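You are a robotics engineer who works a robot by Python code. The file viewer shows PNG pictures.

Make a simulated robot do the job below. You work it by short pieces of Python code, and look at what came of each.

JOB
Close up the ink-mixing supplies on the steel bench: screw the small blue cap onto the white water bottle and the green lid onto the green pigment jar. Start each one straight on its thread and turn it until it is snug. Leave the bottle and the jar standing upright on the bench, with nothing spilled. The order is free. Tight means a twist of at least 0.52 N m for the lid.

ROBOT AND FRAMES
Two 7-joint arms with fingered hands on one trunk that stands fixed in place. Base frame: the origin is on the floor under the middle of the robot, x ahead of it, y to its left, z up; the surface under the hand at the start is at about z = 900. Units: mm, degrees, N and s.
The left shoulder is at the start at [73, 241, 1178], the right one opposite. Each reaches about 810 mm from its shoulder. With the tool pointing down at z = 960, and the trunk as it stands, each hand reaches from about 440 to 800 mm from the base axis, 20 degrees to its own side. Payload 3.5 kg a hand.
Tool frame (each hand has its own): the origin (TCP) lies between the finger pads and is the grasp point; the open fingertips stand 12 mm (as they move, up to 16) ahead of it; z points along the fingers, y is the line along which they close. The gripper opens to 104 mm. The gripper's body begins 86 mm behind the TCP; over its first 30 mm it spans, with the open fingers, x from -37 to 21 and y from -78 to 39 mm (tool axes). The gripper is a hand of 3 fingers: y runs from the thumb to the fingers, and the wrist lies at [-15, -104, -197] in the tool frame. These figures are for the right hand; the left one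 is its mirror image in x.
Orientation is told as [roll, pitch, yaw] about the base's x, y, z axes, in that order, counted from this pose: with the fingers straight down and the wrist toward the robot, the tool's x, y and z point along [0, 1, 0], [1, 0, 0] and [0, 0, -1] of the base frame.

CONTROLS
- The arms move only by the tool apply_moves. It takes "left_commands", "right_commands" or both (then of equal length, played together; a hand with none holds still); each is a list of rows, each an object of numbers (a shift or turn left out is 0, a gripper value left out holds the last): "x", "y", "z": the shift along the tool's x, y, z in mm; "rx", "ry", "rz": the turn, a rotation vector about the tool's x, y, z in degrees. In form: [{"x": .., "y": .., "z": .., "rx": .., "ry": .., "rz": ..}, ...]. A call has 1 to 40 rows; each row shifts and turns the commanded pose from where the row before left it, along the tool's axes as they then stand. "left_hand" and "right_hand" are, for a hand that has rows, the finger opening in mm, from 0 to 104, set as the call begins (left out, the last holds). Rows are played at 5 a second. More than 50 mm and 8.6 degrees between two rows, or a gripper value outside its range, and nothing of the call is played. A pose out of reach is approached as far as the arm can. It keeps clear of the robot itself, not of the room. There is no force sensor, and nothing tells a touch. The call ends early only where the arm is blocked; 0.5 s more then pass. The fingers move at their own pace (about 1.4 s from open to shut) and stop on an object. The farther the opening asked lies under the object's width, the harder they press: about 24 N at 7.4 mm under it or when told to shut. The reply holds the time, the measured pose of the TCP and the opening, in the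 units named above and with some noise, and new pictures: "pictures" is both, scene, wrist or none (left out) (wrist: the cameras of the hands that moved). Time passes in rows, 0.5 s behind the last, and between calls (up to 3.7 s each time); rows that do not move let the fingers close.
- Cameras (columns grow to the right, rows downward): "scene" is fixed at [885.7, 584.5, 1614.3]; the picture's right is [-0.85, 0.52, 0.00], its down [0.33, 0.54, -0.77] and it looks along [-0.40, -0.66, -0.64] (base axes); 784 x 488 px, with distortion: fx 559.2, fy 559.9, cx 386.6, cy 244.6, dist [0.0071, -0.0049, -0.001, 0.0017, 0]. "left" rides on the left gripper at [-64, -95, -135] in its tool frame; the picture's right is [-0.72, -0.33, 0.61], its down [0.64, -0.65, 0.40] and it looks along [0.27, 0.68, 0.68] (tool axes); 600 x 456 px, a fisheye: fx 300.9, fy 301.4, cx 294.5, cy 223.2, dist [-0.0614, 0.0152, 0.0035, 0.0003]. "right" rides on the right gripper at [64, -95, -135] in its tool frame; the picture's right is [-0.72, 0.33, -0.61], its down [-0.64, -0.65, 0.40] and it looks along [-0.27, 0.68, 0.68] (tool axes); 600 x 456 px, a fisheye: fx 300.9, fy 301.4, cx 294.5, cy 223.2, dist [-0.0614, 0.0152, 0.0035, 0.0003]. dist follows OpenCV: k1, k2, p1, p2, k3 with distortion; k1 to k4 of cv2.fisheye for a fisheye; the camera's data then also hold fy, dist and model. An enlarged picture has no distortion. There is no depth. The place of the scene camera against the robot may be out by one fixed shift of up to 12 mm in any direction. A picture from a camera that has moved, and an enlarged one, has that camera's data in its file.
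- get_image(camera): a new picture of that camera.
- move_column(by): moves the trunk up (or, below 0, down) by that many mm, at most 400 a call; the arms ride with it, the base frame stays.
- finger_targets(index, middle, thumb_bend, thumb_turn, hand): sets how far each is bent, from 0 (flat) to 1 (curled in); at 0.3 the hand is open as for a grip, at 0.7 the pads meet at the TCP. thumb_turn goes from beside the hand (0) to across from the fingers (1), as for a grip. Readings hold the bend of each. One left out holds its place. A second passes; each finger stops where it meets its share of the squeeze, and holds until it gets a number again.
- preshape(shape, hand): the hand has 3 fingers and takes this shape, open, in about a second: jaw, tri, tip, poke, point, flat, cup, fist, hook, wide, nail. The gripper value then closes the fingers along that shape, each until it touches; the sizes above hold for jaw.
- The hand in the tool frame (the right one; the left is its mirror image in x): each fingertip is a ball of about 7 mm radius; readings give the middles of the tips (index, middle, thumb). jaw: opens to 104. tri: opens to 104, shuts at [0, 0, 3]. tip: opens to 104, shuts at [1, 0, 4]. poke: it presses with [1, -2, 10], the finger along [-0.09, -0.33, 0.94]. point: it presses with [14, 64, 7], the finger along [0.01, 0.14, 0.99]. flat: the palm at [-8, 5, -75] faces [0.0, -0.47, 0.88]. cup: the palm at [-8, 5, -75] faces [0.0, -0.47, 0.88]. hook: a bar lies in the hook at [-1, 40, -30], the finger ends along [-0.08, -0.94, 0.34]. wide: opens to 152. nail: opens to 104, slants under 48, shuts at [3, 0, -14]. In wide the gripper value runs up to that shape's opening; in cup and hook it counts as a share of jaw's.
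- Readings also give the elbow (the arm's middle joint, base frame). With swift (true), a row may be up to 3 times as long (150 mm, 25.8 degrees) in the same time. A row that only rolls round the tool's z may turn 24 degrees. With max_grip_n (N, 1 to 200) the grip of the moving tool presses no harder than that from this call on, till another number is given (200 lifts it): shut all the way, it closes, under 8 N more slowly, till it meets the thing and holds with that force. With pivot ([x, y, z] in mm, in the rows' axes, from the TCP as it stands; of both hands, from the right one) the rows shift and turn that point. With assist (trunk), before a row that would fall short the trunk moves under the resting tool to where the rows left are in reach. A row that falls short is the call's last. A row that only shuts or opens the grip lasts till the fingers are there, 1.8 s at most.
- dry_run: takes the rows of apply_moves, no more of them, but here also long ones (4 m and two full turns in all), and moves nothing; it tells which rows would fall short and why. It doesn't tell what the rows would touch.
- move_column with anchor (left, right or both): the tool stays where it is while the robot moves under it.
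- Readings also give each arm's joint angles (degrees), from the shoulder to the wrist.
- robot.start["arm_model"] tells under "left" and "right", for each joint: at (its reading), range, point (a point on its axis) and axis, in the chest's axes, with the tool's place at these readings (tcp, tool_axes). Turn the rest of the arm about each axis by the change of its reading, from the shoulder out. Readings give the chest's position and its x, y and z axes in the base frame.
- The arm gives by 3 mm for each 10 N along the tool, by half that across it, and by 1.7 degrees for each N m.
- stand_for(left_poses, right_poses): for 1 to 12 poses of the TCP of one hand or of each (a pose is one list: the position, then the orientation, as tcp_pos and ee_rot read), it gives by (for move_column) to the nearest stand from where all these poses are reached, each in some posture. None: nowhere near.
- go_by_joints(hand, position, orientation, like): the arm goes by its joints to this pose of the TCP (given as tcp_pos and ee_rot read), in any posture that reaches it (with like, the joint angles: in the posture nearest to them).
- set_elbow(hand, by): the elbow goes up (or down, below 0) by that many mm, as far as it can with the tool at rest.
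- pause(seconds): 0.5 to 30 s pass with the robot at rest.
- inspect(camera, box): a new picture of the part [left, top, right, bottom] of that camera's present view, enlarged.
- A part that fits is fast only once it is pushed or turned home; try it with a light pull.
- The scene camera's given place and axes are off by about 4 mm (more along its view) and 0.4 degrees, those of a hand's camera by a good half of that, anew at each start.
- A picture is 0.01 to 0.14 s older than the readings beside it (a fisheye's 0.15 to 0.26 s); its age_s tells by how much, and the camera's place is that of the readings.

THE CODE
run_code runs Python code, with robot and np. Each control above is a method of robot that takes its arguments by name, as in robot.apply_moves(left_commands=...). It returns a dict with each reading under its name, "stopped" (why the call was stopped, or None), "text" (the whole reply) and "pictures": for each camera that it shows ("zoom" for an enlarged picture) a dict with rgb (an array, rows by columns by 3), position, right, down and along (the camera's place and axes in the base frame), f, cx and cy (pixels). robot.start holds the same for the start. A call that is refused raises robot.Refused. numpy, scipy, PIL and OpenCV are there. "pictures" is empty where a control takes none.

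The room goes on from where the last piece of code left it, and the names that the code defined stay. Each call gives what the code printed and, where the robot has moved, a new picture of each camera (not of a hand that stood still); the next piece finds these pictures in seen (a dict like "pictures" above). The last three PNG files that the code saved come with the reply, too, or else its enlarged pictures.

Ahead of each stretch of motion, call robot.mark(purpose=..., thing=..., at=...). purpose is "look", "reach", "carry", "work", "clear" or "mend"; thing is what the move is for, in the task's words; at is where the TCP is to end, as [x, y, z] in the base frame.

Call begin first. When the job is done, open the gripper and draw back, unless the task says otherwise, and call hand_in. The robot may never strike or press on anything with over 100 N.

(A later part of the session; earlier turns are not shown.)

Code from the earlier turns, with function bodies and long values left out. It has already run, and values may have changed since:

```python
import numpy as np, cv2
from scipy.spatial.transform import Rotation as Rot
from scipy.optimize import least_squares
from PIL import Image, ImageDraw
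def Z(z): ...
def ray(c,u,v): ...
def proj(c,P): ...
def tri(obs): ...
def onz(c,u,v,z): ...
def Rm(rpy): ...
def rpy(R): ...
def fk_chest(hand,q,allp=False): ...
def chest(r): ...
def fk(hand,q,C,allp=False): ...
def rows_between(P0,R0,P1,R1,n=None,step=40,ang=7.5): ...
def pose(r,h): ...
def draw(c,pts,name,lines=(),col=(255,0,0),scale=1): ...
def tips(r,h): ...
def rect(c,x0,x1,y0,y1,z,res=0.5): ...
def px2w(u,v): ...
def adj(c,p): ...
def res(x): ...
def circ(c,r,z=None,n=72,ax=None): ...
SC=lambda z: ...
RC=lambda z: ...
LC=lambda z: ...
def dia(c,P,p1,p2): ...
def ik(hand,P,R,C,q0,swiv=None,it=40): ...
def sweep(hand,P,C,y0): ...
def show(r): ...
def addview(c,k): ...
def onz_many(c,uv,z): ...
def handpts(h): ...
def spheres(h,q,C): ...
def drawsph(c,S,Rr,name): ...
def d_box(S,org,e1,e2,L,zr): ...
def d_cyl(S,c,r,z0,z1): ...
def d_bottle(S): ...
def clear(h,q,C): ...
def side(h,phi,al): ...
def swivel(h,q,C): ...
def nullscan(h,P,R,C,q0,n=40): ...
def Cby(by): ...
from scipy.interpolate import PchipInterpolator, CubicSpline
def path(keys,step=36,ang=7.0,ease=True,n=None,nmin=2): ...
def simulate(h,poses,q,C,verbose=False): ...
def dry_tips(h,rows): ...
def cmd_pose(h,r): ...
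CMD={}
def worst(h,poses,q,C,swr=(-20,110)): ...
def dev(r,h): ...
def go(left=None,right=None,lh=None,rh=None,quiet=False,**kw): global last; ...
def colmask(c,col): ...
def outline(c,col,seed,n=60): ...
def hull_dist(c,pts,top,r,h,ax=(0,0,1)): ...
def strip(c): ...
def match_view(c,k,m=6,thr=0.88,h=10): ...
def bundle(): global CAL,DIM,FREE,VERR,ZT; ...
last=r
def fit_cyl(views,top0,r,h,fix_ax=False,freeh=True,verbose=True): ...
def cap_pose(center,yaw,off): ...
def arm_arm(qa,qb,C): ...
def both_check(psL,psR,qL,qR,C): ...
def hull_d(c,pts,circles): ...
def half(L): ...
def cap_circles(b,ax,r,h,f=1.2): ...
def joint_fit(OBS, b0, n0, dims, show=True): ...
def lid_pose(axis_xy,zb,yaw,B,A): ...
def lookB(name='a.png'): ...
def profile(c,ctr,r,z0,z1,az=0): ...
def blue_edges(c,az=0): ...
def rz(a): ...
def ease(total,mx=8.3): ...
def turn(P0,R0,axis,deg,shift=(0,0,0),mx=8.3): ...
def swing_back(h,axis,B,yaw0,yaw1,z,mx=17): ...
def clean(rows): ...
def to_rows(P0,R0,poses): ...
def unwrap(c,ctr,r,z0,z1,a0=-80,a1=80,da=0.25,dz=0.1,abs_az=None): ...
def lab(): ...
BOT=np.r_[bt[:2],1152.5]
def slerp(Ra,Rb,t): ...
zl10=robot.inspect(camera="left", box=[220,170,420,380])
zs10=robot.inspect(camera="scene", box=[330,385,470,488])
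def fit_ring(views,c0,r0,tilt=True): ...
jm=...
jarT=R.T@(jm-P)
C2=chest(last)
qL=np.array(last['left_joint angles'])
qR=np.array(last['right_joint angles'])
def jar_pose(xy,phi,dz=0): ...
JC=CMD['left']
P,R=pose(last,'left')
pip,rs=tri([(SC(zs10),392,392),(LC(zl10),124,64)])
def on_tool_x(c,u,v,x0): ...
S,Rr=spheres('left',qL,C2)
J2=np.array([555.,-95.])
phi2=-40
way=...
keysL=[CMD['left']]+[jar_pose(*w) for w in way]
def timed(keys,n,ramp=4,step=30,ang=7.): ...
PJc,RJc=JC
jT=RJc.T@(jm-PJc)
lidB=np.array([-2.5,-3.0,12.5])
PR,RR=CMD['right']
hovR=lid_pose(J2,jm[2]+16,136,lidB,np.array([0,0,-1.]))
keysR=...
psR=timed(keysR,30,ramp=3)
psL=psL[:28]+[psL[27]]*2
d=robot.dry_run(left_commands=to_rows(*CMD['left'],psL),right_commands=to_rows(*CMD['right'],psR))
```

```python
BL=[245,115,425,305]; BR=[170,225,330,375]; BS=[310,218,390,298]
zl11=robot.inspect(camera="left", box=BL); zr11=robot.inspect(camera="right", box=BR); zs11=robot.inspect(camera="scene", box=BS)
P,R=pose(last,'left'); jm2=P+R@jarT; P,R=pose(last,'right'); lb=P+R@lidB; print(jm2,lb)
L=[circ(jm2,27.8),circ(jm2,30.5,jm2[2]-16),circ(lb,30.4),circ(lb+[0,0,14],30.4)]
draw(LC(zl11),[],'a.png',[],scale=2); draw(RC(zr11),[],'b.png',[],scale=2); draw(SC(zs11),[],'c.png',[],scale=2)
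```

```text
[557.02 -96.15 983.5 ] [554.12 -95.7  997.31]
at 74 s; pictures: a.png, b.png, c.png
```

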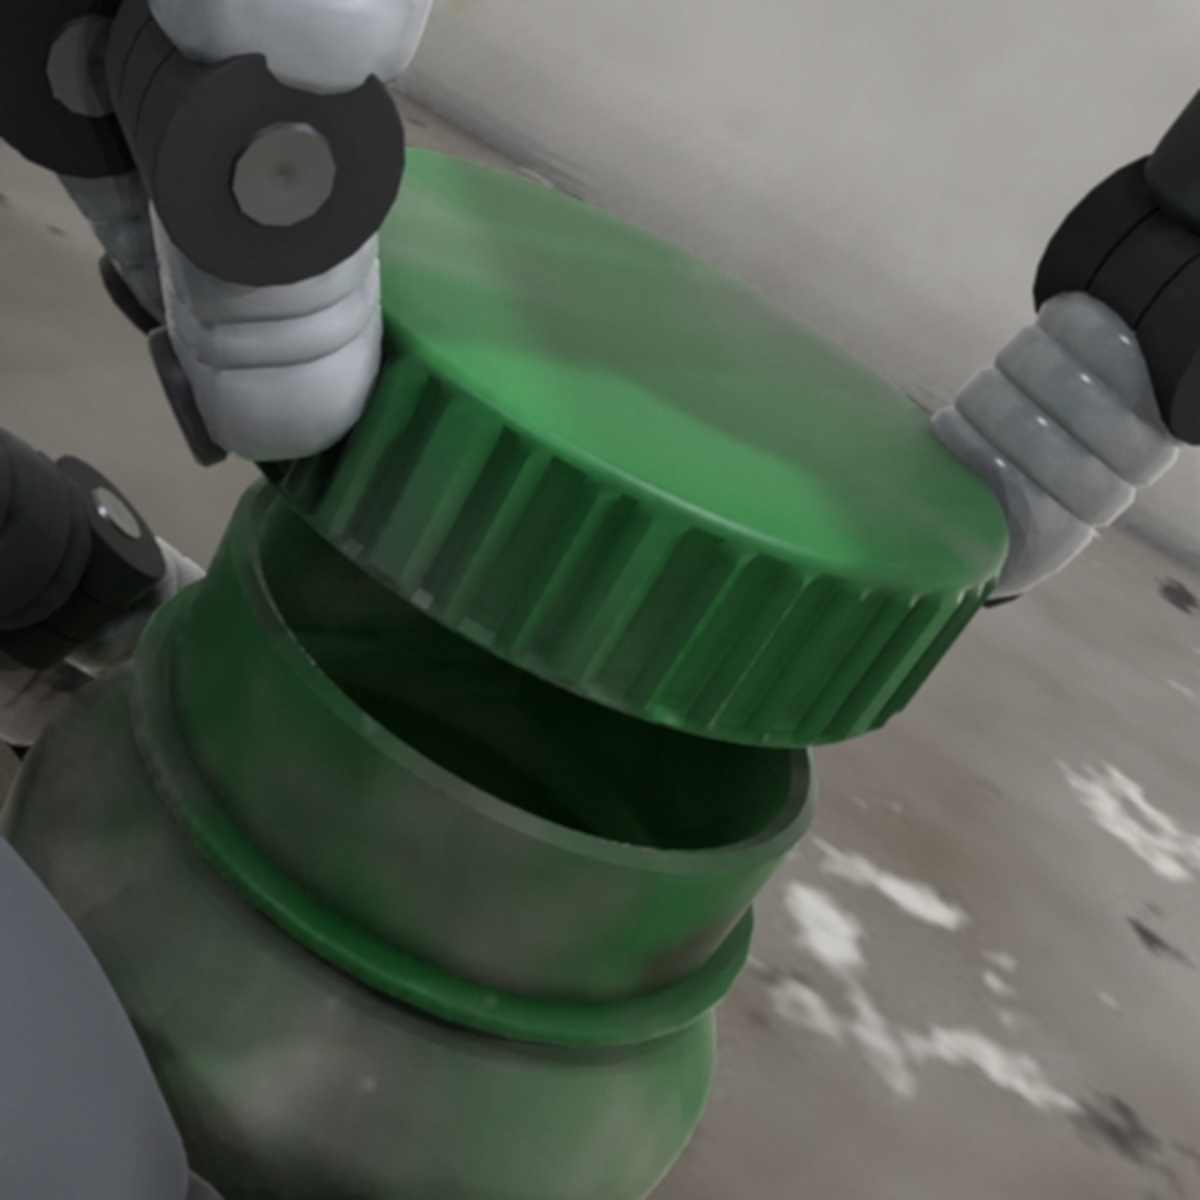

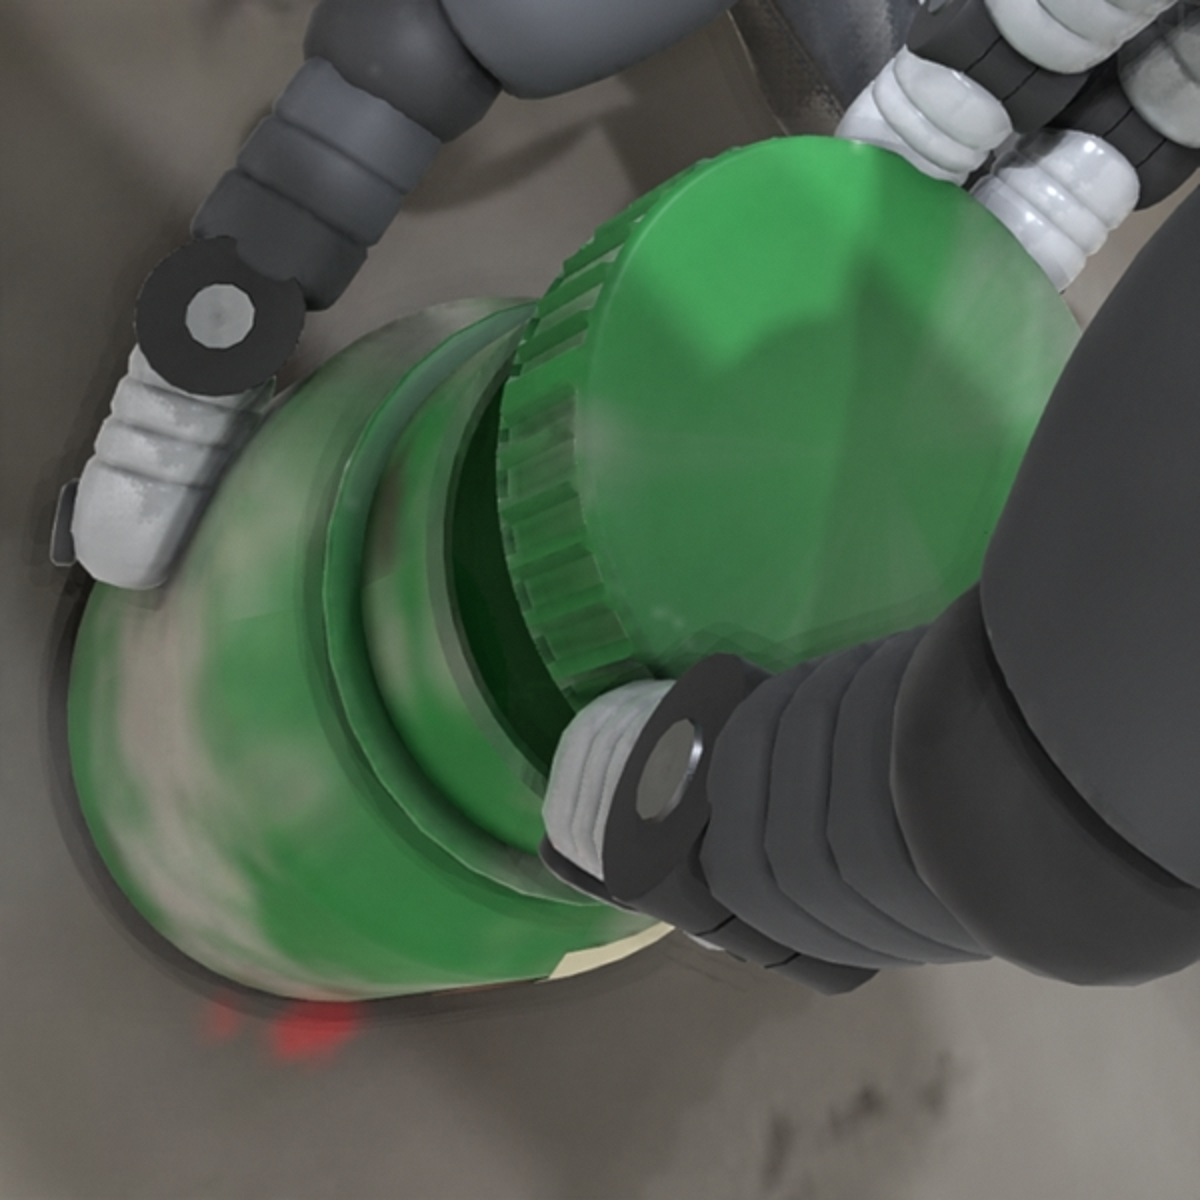

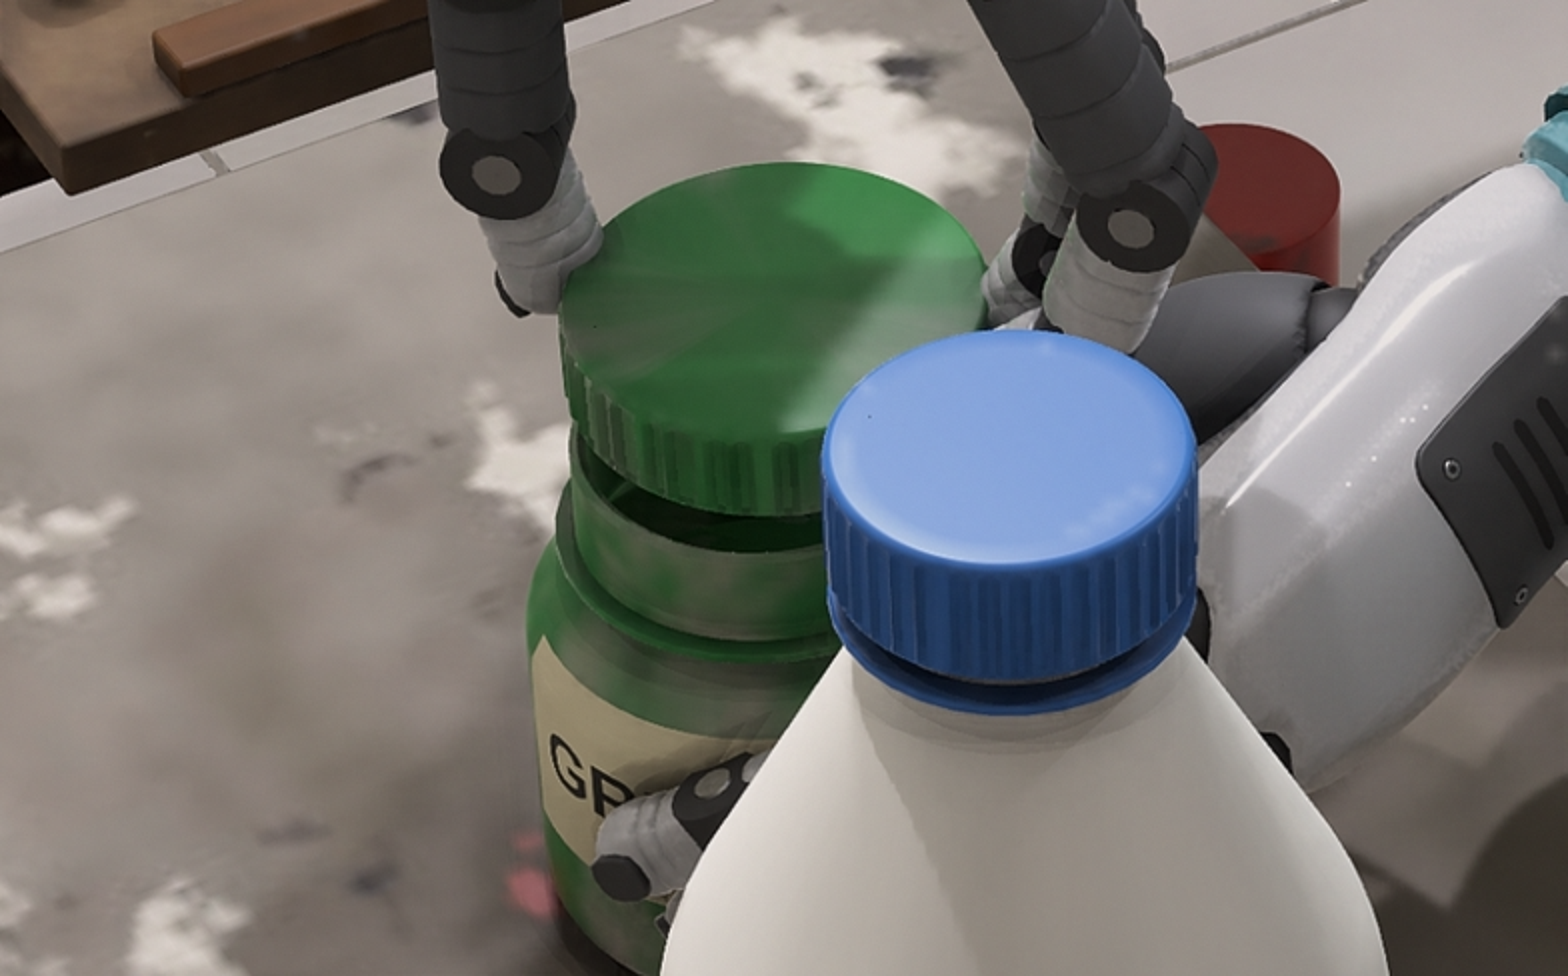

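```python
def joint_fit2(OBS,b0,n0,dims,show=True,sd=(.3,1,.8,.3,1.5,.6),nt=0.01):
    def model(x):
        b=x[:3]; ax=np.array([x[3],x[4],1]); ax/=np.linalg.norm(ax); n=x[5:8]; d=x[8:14]; na=np.array([x[14],x[15],1]); na/=np.linalg.norm(na)
        return dict(cap=cap_circles(b,ax,d[0],d[1],1.0),inner=[circ(n,d[2],ax=na,n=100)],neck=[circ(n,d[3],ax=na,n=100),circ(n-na*d[4],d[3],ax=na,n=100)],rim=[circ(n,d[3],ax=na,n=100)],
                    ring=[circ(n-na*(d[4]-.6),d[5],ax=na,n=100),circ(n-na*(d[4]+.6),d[5],ax=na,n=100)])
    def res(x):
        M=model(x); r=[]
        for i,(c,o) in enumerate(OBS):
            v=x[16+6*i:22+6*i]; ca=adj(c,v)
            for k,p in o.items(): r+=list(hull_d(ca,p,M[k])/0.2)
            r+=list(v[:3]/1.2)+list(v[3:]/0.15)
        r+=list((x[8:14]-dims)/np.array(sd))+[x[14]/nt,x[15]/nt]
        return np.array(r)
    s=least_squares(res,np.r_[b0,0,0,n0,dims,0,0,np.zeros(6*len(OBS))],loss='soft_l1',x_scale='jac'); x=s.x
    cov=np.linalg.pinv(s.jac.T@s.jac); D=np.zeros((3,len(x))); D[:,:3]=np.eye(3); D[:,5:8]=-np.eye(3)
    print('lid bottom',x[:3],'tilt',np.degrees(x[3:5]),'+-',np.degrees(np.sqrt(np.diag(cov)[3:5])),'neck',x[5:8],'neck tilt',np.degrees(x[14:16]),'\nrel',x[:3]-x[5:8],'+-',np.sqrt(np.diag(D@cov@D.T)),'dims',x[8:14],'rms',np.sqrt(np.mean(s.fun**2)))
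    if show:
        M=model(x)
        for i,(c,o) in enumerate(OBS): draw(adj(c,x[16+6*i:22+6*i]),[],'abc'[i]+'.png',[M['cap'][0],M['cap'][-1],M['inner'][0],M['rim'][0],M['ring'][0]])
    ax=np.array([x[3],x[4],1]); na=np.array([x[14],x[15],1]); return x[:3],ax/np.linalg.norm(ax),x[5:8],na/np.linalg.norm(na),x[8:14]
OJ=[(LC(zl11),dict(cap=half([(410,147),(470,158),(540,184),(620,218),(700,260),(780,306),(860,360),(930,415),(985,480),(1005,525),(1003,570),(960,635),(905,712),(860,737),(800,746),(740,742),(660,724),(580,694),(500,656),(420,608),(350,558),(295,510),(262,472)]),
   inner=half([(262,530),(268,580),(300,645),(360,710),(440,770),(520,811),(600,838),(680,850),(750,839),(785,805),(794,765)]),neck=half([(240,500),(210,565),(816,790),(800,840),(760,895)]),
   ring=half([(165,602),(138,650),(133,700),(150,770),(205,860),(290,940),(400,1002),(500,1037),(600,1046),(680,1030),(735,980),(752,925)]))),
 (RC(zr11),dict(cap=half([(1075,320),(1030,250),(970,192),(900,155),(830,136),(770,138),(710,158),(640,200),(580,248),(540,300),(510,370),(499,450),(502,530),(520,610),(550,675),(572,705)]),
   inner=half([(495,390),(465,450),(452,520),(454,590),(475,660),(510,725),(545,770)]),ring=half([(520,305),(460,332),(400,385),(355,455),(330,540),(328,630),(345,715),(385,790),(440,850),(510,888),(580,903)]))),
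 (SC(zs11),dict(cap=half([(560,320),(568,280),(605,225),(660,188),(730,166),(800,162),(870,175),(930,205),(975,252),(986,290),(566,385),(585,440),(630,480),(690,505),(760,517),(815,514)]),
   inner=half([(583,450),(600,490),(650,527),(710,547),(780,552),(818,546)]),neck=half([(570,440),(572,500)]),ring=half([(557,520),(565,570),(600,615),(660,648),(730,662),(800,660)])))]
lb,lax,jn,jna,dimsJ=joint_fit2(OJ,lb,jm2,np.array([30.4,14,25.4,27.7,16,30.5]))
Pc,Rc=CMD['right']; print('in commanded tool',Rc.T@(lb-Pc),Rc.T@lax); P,R=pose(last,'right'); print('in measured tool',R.T@(lb-P))
```

```text
lid bottom [554.74 -94.2  997.12] tilt [0.88 0.88] +- [0.28 0.24] neck [556.93 -97.55 983.52] neck tilt [-0.19  0.07] 
rel [-2.19  3.35 13.6 ] +- [0.13 0.14 0.2 ] dims [30.37 14.44 25.03 27.39 16.03 30.12] rms 0.8588972856028839
in commanded tool [-2.9  -2.26 13.66] [-0.02 -0.   -1.  ]
in measured tool [-4.  -2.4 12.7]
at 74 s; pictures: a.png, b.png, c.png
```

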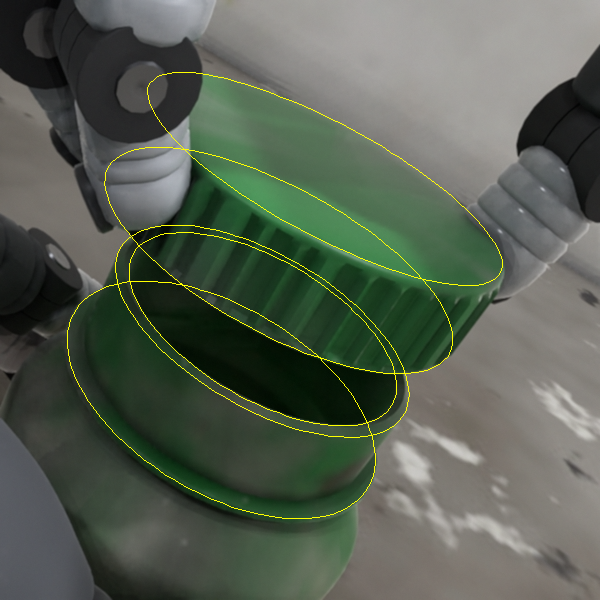

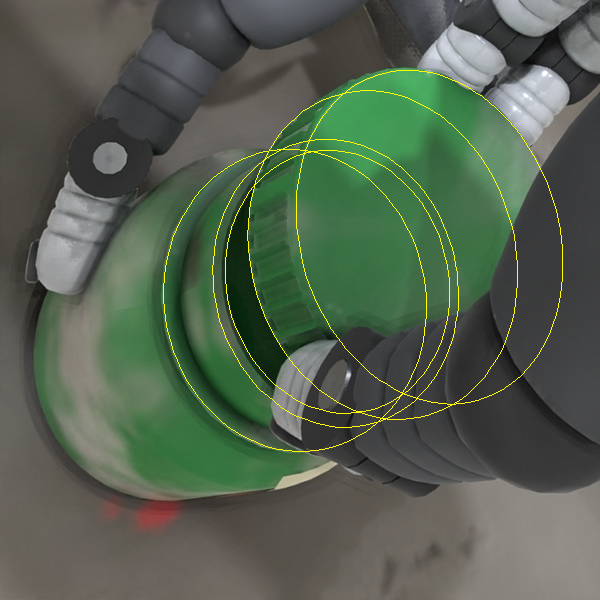

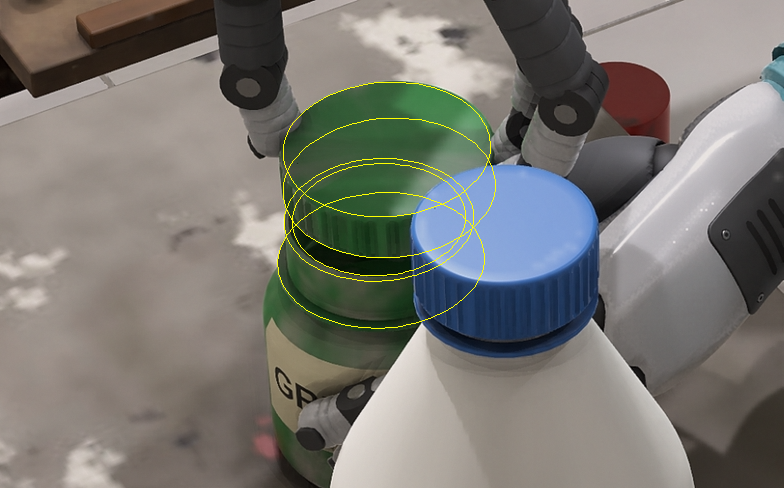

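```python
Pc,Rc=CMD['right']; lidBc=Rc.T@(lb-Pc); lidA=Rc.T@lax
ps=path([CMD['right'],lid_pose(jn,jn[2]+2.5,136,lidBc,lidA)],n=3)
d=robot.dry_run(right_commands=to_rows(*CMD['right'],ps)); assert 'every row is in reach' in d['text'], d['text']
robot.mark(purpose="carry",thing="green lid",at=lid_pose(jn,jn[2]-8,136,lidBc,lidA)[0].round().tolist())
r=go(right=ps,quiet=True)
zl12=robot.inspect(camera="left", box=BL); zr12=robot.inspect(camera="right", box=BR); zs12=robot.inspect(camera="scene", box=BS)
draw(LC(zl12),[],'a.png',[],scale=2); draw(RC(zr12),[],'b.png',[],scale=2); draw(SC(zs12),[],'c.png',[],scale=2)
```

```text
left measured-commanded [-0.61 -0.81  0.2 ] [0.13 0.15 0.1 ] open 64.2
right measured-commanded [-0.59 -1.43 -1.12] [-0.01  0.04  0.  ] open 48.7
at 75 s; pictures: scene, right, a.png, b.png, c.png
```

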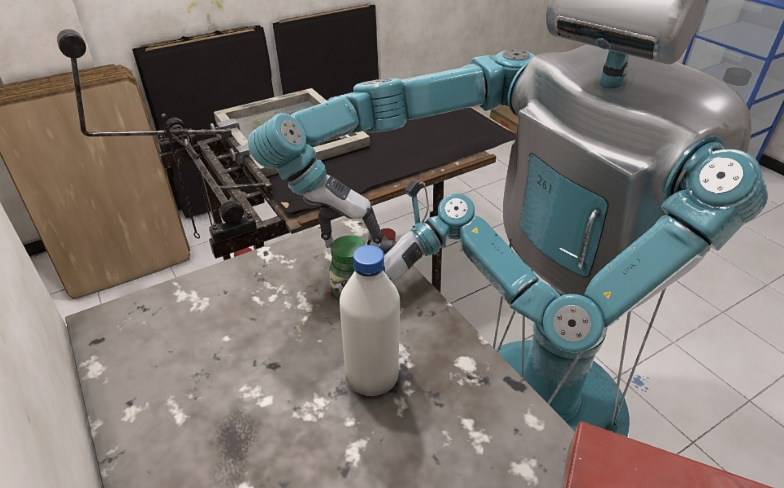

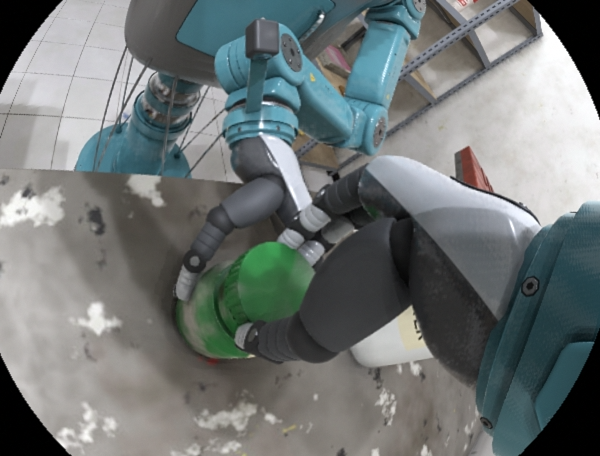

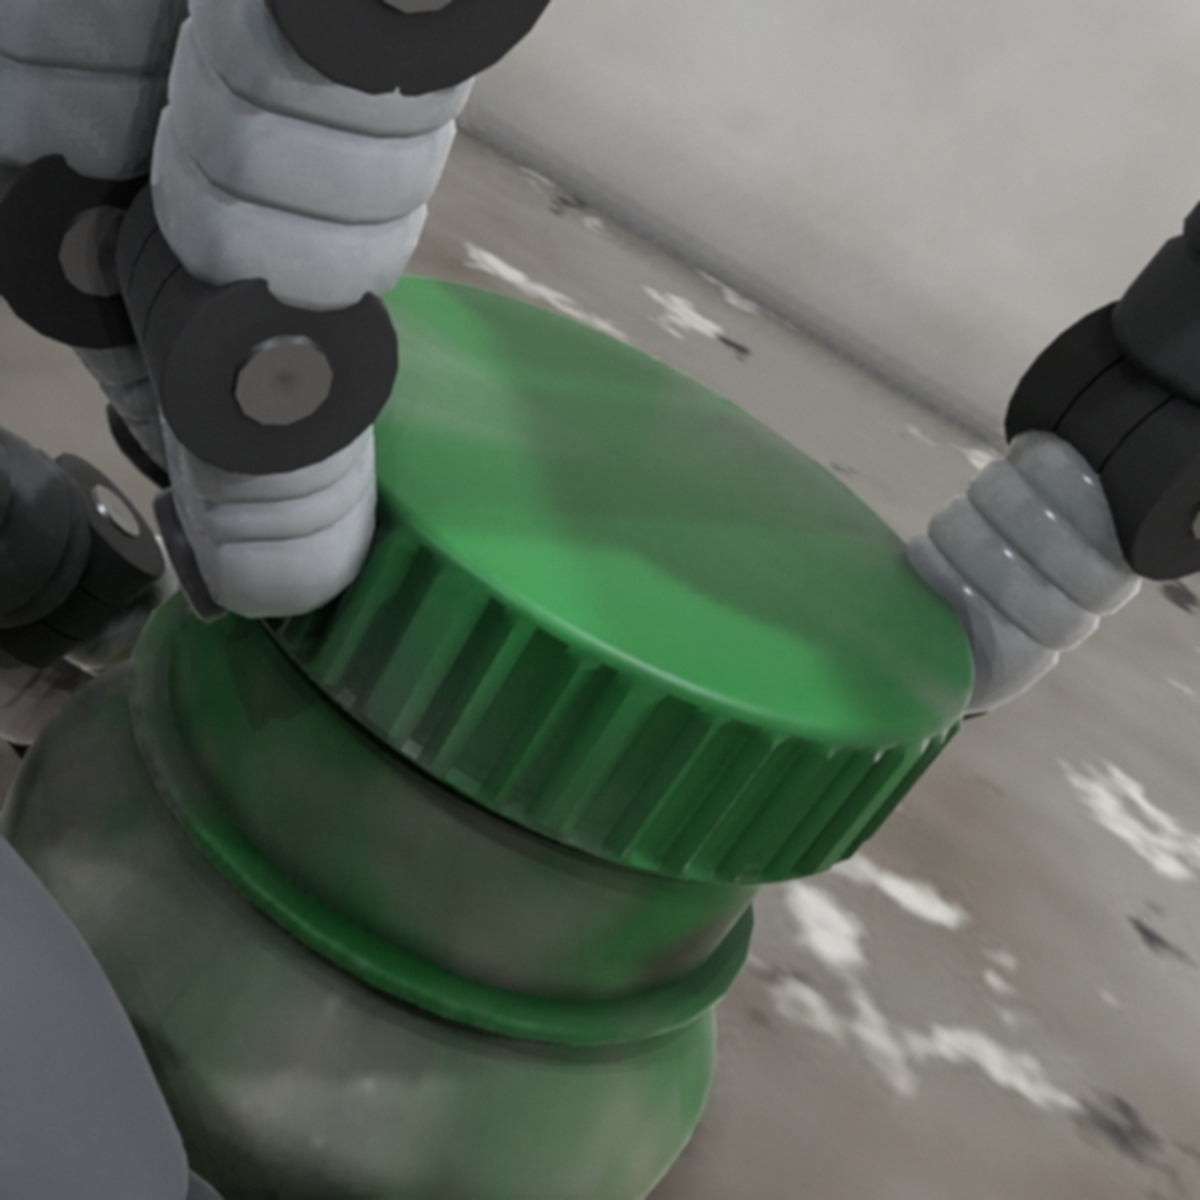

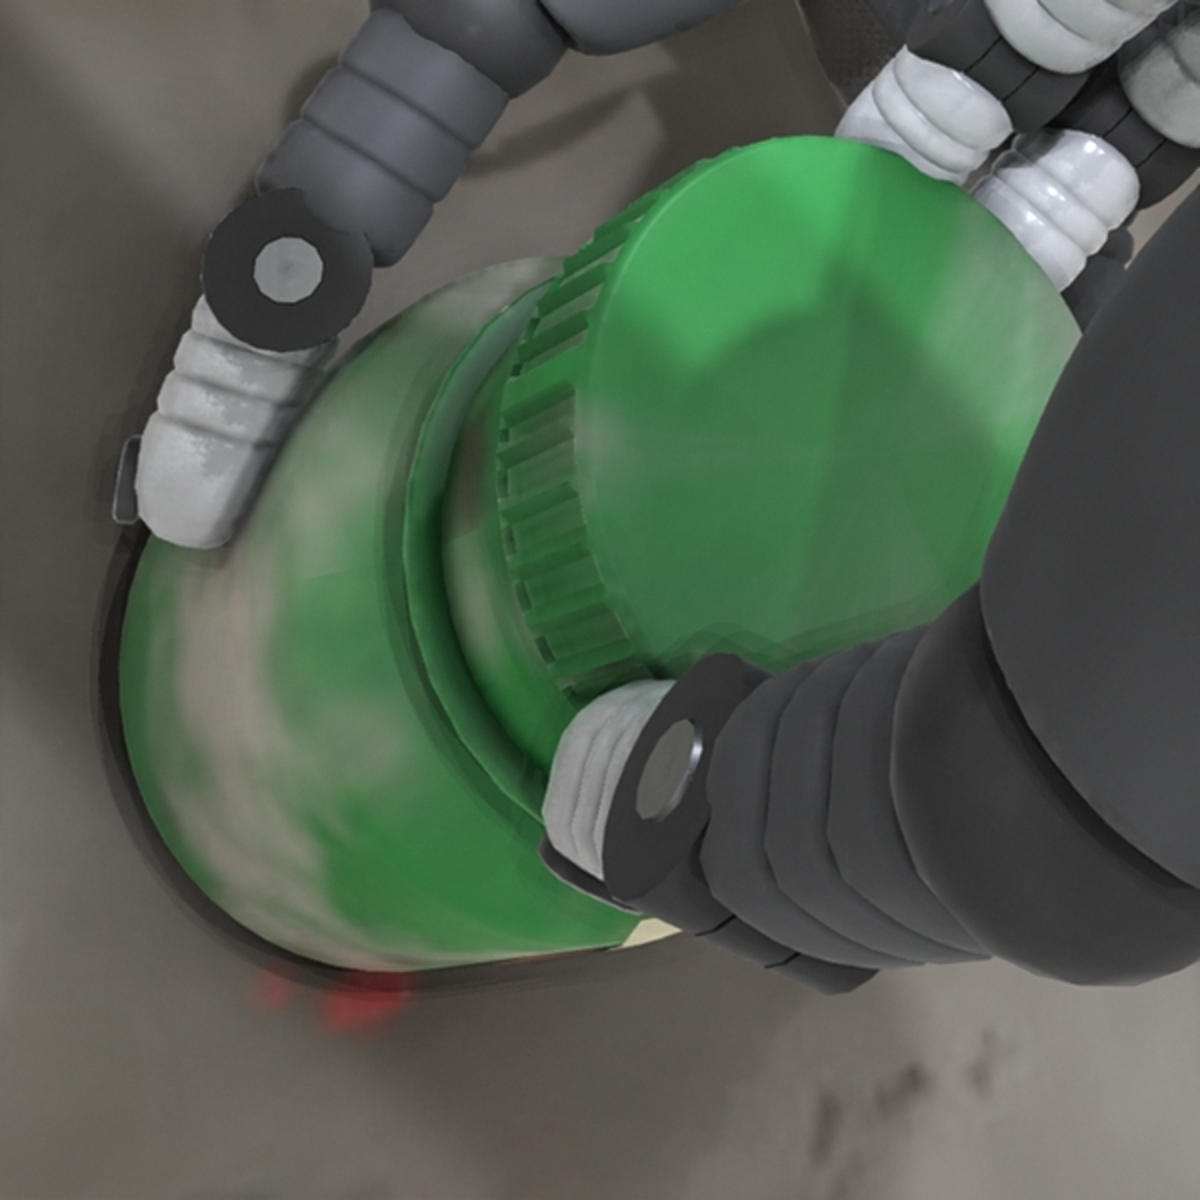

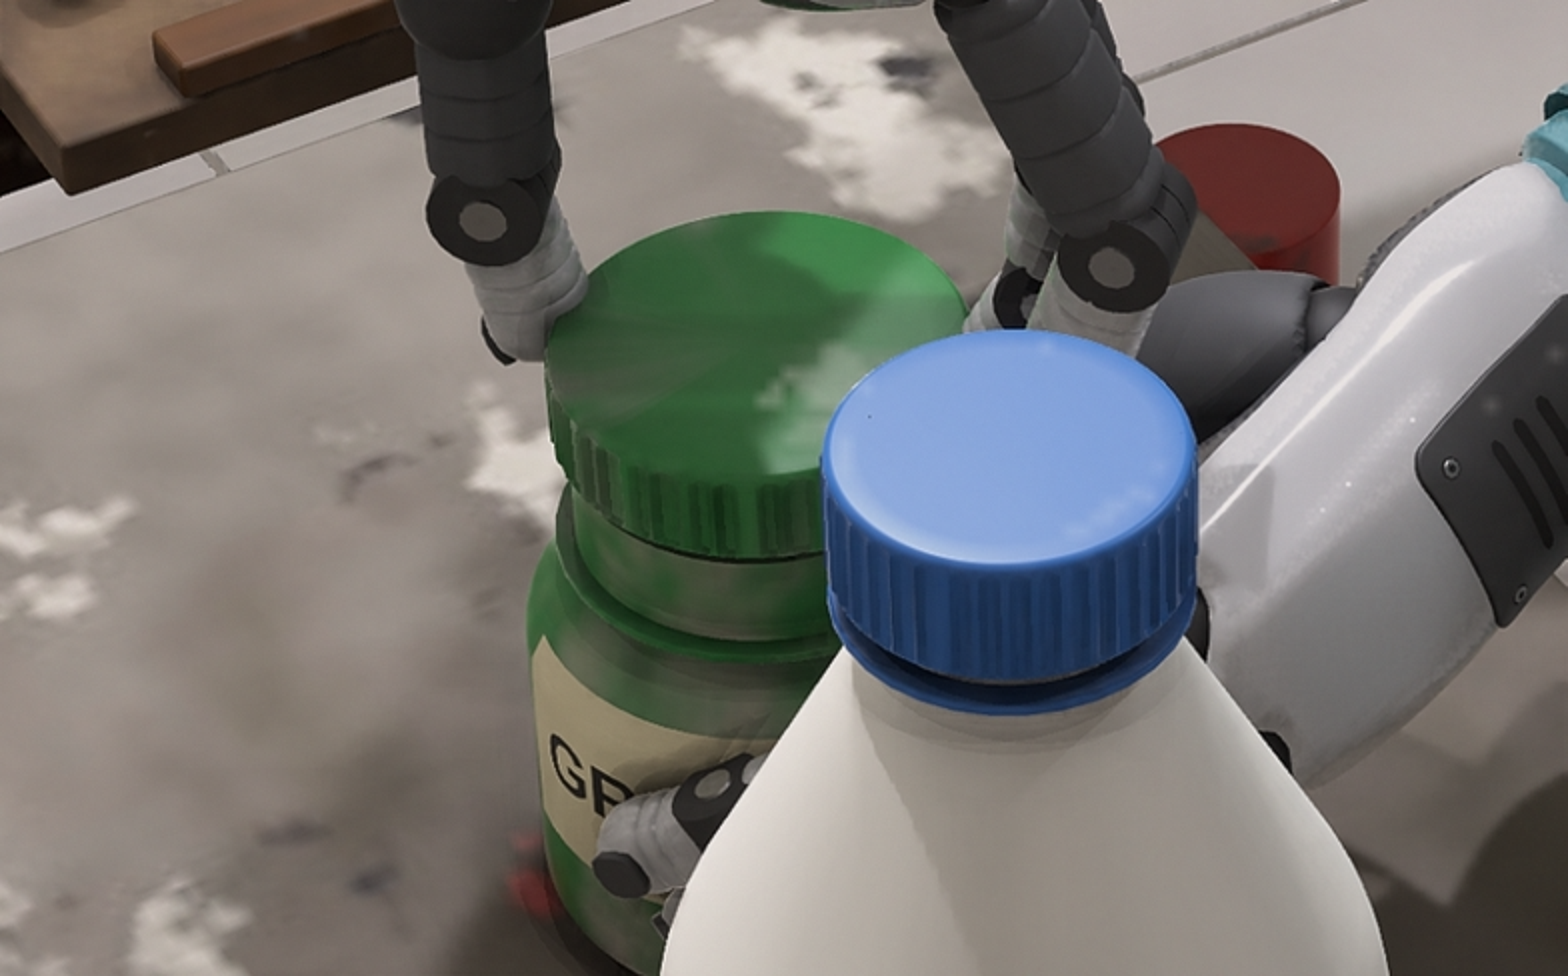

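```python
OJ2=[(LC(zl12),dict(cap=half([(410,277),(470,285),(540,305),(620,340),(700,385),(780,437),(850,492),(905,548),(955,618),(973,675),(962,725),(910,790),(860,850),(810,876),(750,884),(690,879),(620,862),(540,832),(460,792),(390,744),(330,692),(280,642)]),
   ring=OJ[0][1]['ring'])),
 (RC(zr12),dict(cap=OJ[1][1]['cap'],ring=half([(540,285),(490,322),(445,385),(415,460),(404,540),(411,620),(435,695),(480,762),(535,820)]))),
 (SC(zs12),dict(cap=half([(545,370),(552,325),(590,272),(645,235),(715,214),(785,211),(855,222),(915,252),(958,298),(552,435),(575,485),(620,525),(680,550),(750,560),(815,554)]),ring=OJ[2][1]['ring']))]
lb2,lax2,jn2,jna2,_=joint_fit2(OJ2,jn+[0,0,2.5],jn,dimsJ,show=False,sd=(.1,.2,.2,.2,.2,.2),nt=0.005)
```

```text
lid bottom [555.66 -97.46 987.02] tilt [0.68 0.05] +- [0.28 0.28] neck [556.85 -97.06 983.83] neck tilt [-0.16 -0.05] 
rel [-1.19 -0.4   3.18] +- [0.15 0.14 0.26] dims [30.41 14.25 25.03 27.39 16.03 30.03] rms 0.8038475591311351
at 75 s; pictures: none, as the robot has not moved
```

```python
Pc,Rc=CMD['right']; sh=np.array([1.1,0.4,0])
ps=[(Pc+sh+[0,0,-z],Rc) for z in (1.5,4,7,10,12.3,13.7)]
d=robot.dry_run(right_commands=to_rows(*CMD['right'],ps)); assert 'every row is in reach' in d['text'], d['text']
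r=go(right=ps,quiet=True); print(r['right_fingertips'])
def lookJ(name='a.png'):
    a=robot.inspect(camera="left", box=[240,145,410,315]); b=robot.inspect(camera="right", box=BR); c=robot.inspect(camera="scene", box=BS)
    cc=np.zeros((600,600,3),np.uint8); cc[:488]=Z(c)['rgb'][:,92:692]
    Image.fromarray(np.hstack([Z(a)['rgb'],Z(b)['rgb'],cc])).save(name); return a,b,c
jj1=lookJ()
def unJ(z): return (np.clip(unwrap(LC(z[0]),jn,30.2,jn[2]-22,jn[2]+10,a0=-70,a1=70,da=0.2).astype(float)*1.8,0,255)).astype(np.uint8)
Image.fromarray(np.vstack([unJ([zl12]),unJ(jj1)])).save('b.png')
```

```text
left measured-commanded [0.79 0.19 0.4 ] [0.2  0.09 0.3 ] open 63.9
right measured-commanded [-0.19 -0.43  1.18] [0.13 0.05 0.  ] open 48.5
[[4.4, 30.3, 4.0], [-11.6, 31.4, 2.3], [-0.6, -36.5, 3.0]]
at 76 s; pictures: scene, right, a.png, b.png
```

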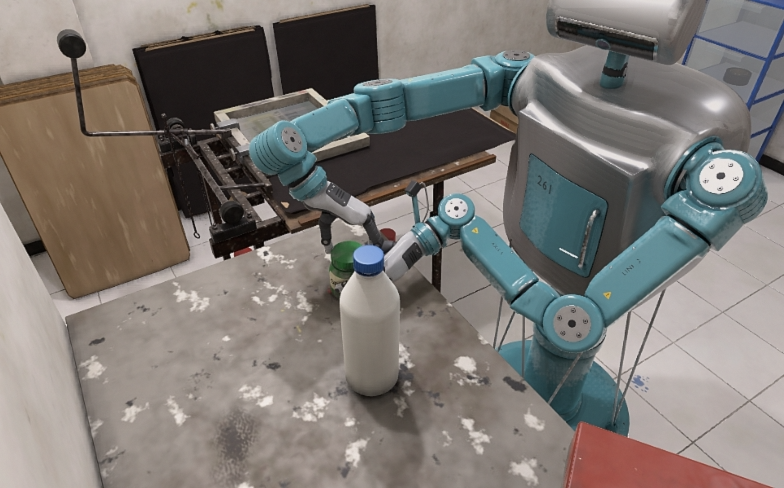

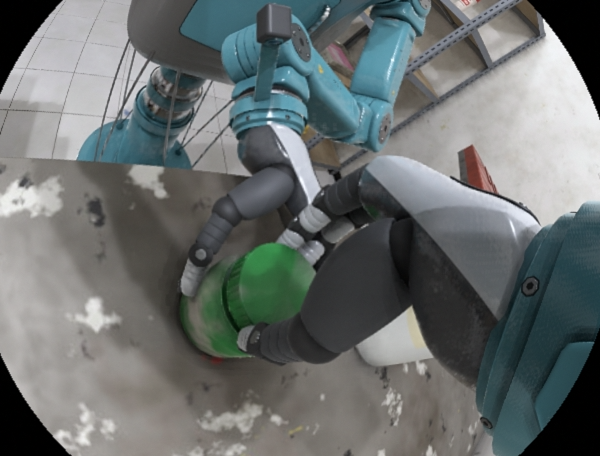

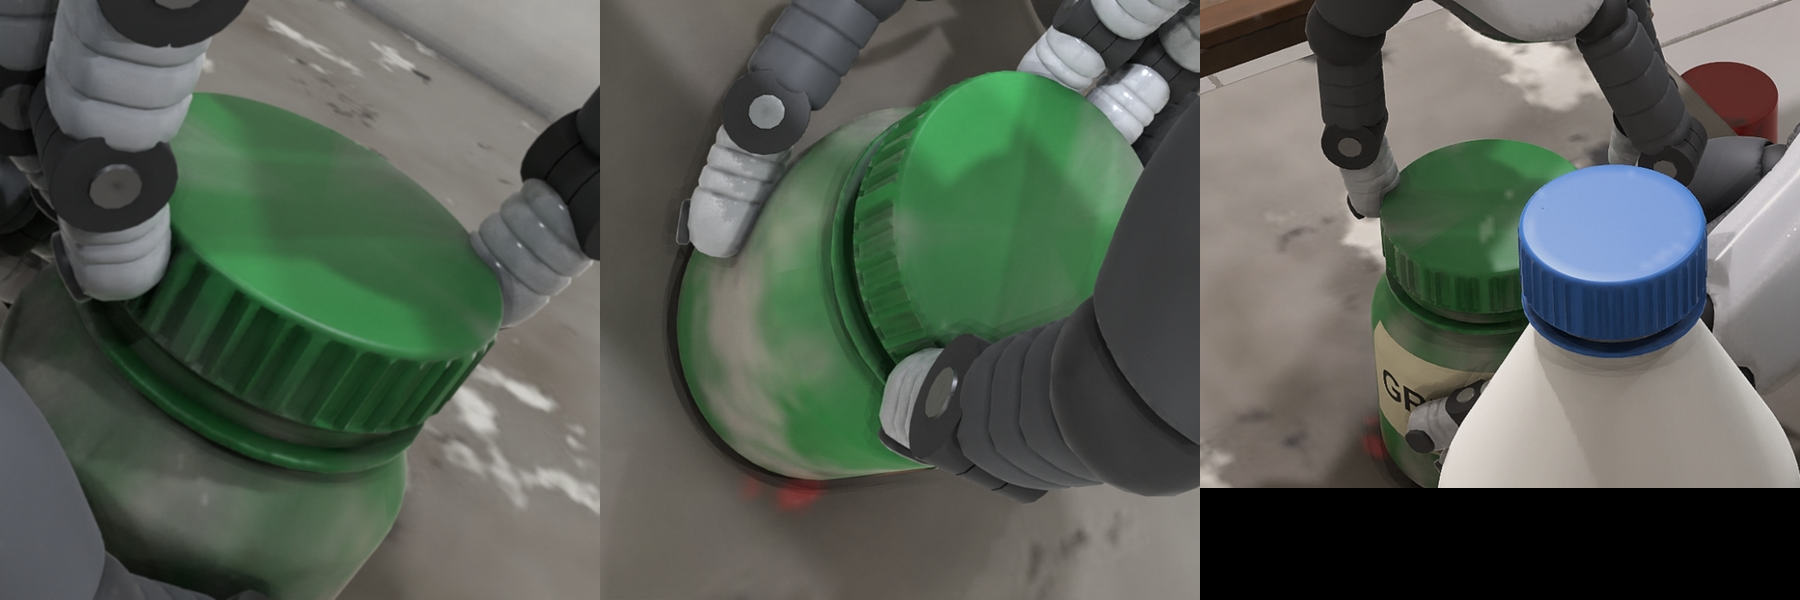

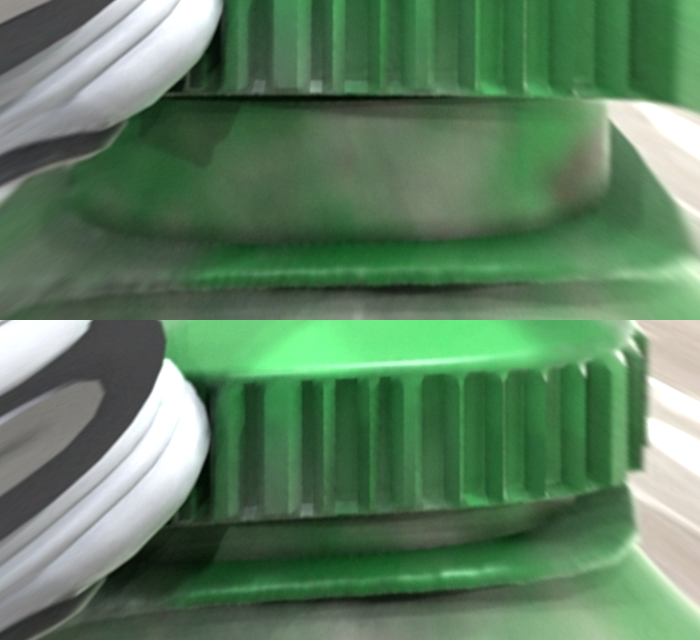

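```python
Pc,Rc=CMD['right']; axc=Pc+Rc@lidBc; print(axc)
ps=turn(Pc,Rc,axc,-236,shift=(-0.7,-0.2,-0.9))
C2=chest(last); simulate('right',ps,last['right_joint angles'],C2)
d=robot.dry_run(right_commands=to_rows(*CMD['right'],ps)); print(len(ps),d['text']); assert 'every row is in reach' in d['text']
robot.mark(purpose="work",thing="green lid",at=ps[-1][0].round().tolist())
r=go(right=ps)
jj2=lookJ(); Image.fromarray(np.vstack([unJ(jj1),unJ(jj2)])).save('b.png')
```

```text
[558.03 -97.15 972.32]
right rows 30 max ik err 0.0 {'dryer': 335, 'table': 93, 'bottle': 31}
30 every row is in reach
right fingertips at the last pose, as now bent (base frame): [[559.0, -131.0, 982.0], [543.0, -129.0, 983.0], [565.0, -64.0, 983.0]]
t: 82.7
left_tcp_pos: [557.3, -102.1, 934.7]
left_ee_rot: [-64.9, -0.3, 50.0]
left_opening: 64.6
left_shape: jaw
left_bend: [0.41, 0.43, 0.52, 0.99]
left_fingertips: [[-6.4, 42.2, 6.2], [10.5, 42.1, 4.0], [-0.8, -35.9, 3.5]]
left_joint angles: [54.5, -1.7, -73.1, 97.0, -25.1, -90.2, 145.0]
left_elbow: [295.9, 204.1, 939.5]
right_tcp_pos: [561.6, -101.7, 986.9]
right_ee_rot: [-0.9, -0.1, -100.0]
right_opening: 47.9
right_shape: jaw
right_bend: [0.52, 0.52, 0.52, 1.0]
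right_fingertips: [[5.6, 29.7, 3.8], [-11.0, 30.2, 4.4], [0.5, -37.4, 2.7]]
right_joint angles: [115.2, -3.1, -112.7, 53.9, 98.9, -113.8, 149.2]
right_elbow: [376.0, -196.4, 1213.2]
right joints allow a turn about the tool's z of: [20.0, -240.0]
trunk travel left (down, up): [-245.0, 509.0]
chest position: [64.2, -0.2, 1150.0]
chest axes: [[0.9845, 0.0, -0.1756], [0.0, 1.0, 0.0], [0.1756, 0.0, 0.9845]]
left measured-commanded [-0.51 -2.11  0.5 ] [ 0.29 -0.12  0.  ] open 64.6
right measured-commanded [ 1.52 -1.57  1.88] [-0.18 -0.31  0.  ] open 47.9
at 83 s; pictures: scene, right, a.png, b.png
```

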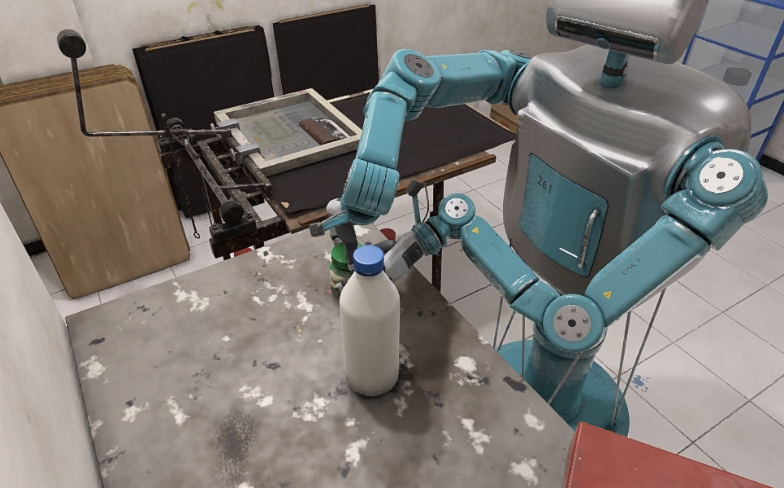

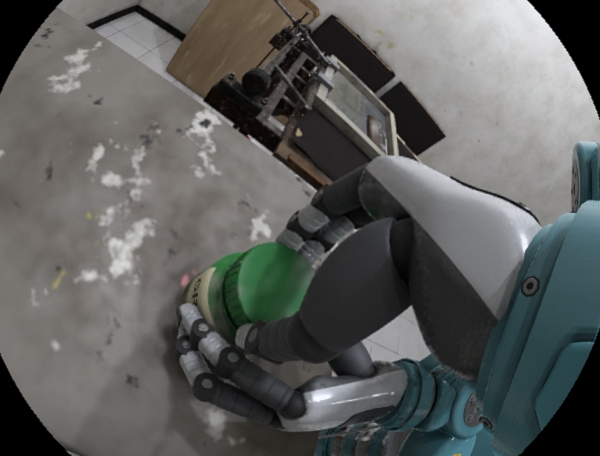

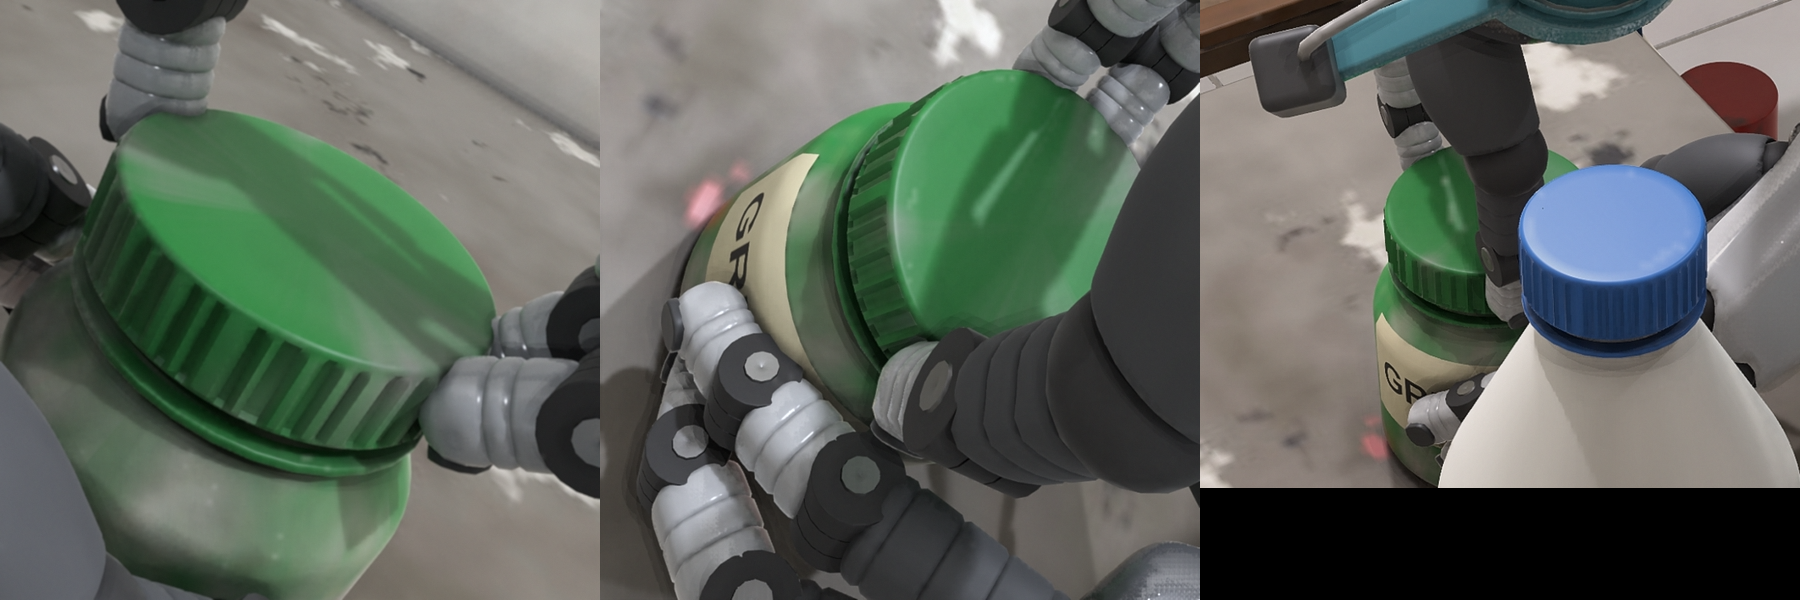

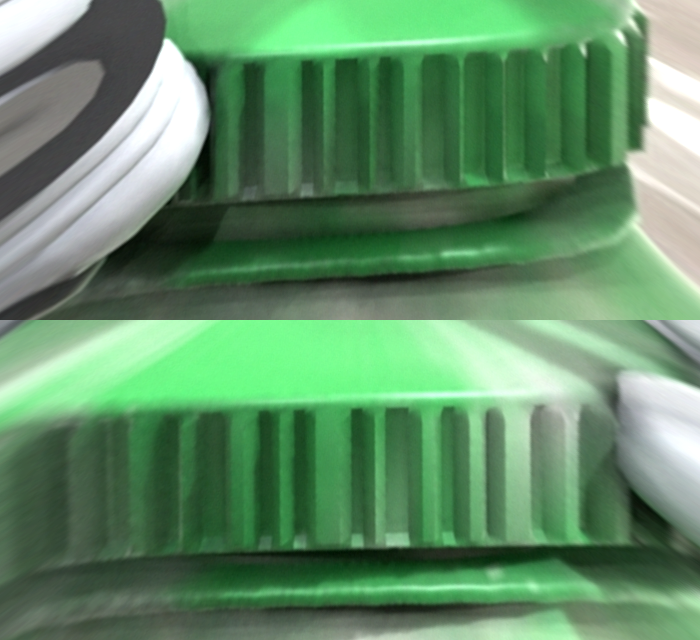

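```python
AXJ=np.array([557.3,-98.0]); BJ=np.array([-2.6,-2.0])
ps=swing_back('right',AXJ,BJ,-100,40,984.8)
k=len(ps)-1; ps=[ps[0]]+[(p+[0,0,6*np.sin(np.pi*(i+1)/k)**0.7 if i+1<k else 0],Rr) for i,(p,Rr) in enumerate(ps[1:])]
d=robot.dry_run(right_commands=to_rows(*CMD['right'],ps)); print(len(ps),d['text']); assert 'every row is in reach' in d['text']
robot.mark(purpose="reach",thing="green lid, new grip for the last turn",at=ps[-1][0].round().tolist())
r=go(right=ps,rh=76,quiet=True); print(r['right_tcp_pos'],r['right_ee_rot'],r['right_fingertips'])
jj3=lookJ(); Image.fromarray(np.vstack([unJ(jj2),unJ(jj3)])).save('b.png')
draw(RC(jj3[1]),tips(last,'right'),'c.png',[circ(np.r_[AXJ,987.5],30.4),circ(np.r_[AXJ,973.2],30.4)])
```

```text
12 every row is in reach
right fingertips at the last pose, as now bent (base frame): [[575.0, -71.0, 982.0], [587.0, -84.0, 982.0], [527.0, -118.0, 983.0]]
left measured-commanded [ 0.09 -1.71  1.7 ] [0.06 0.08 0.2 ] open 64.7
right measured-commanded [-1.36 -0.98  0.7 ] [-0.01 -0.14 -0.2 ] open 75.3
[555.8, -95.7, 985.5] [-0.1, -0.1, 39.8] [[5.7, 45.4, 4.1], [-10.9, 45.4, 4.1], [0.6, -46.0, 3.2]]
at 87 s; pictures: scene, right, a.png, b.png, c.png
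```

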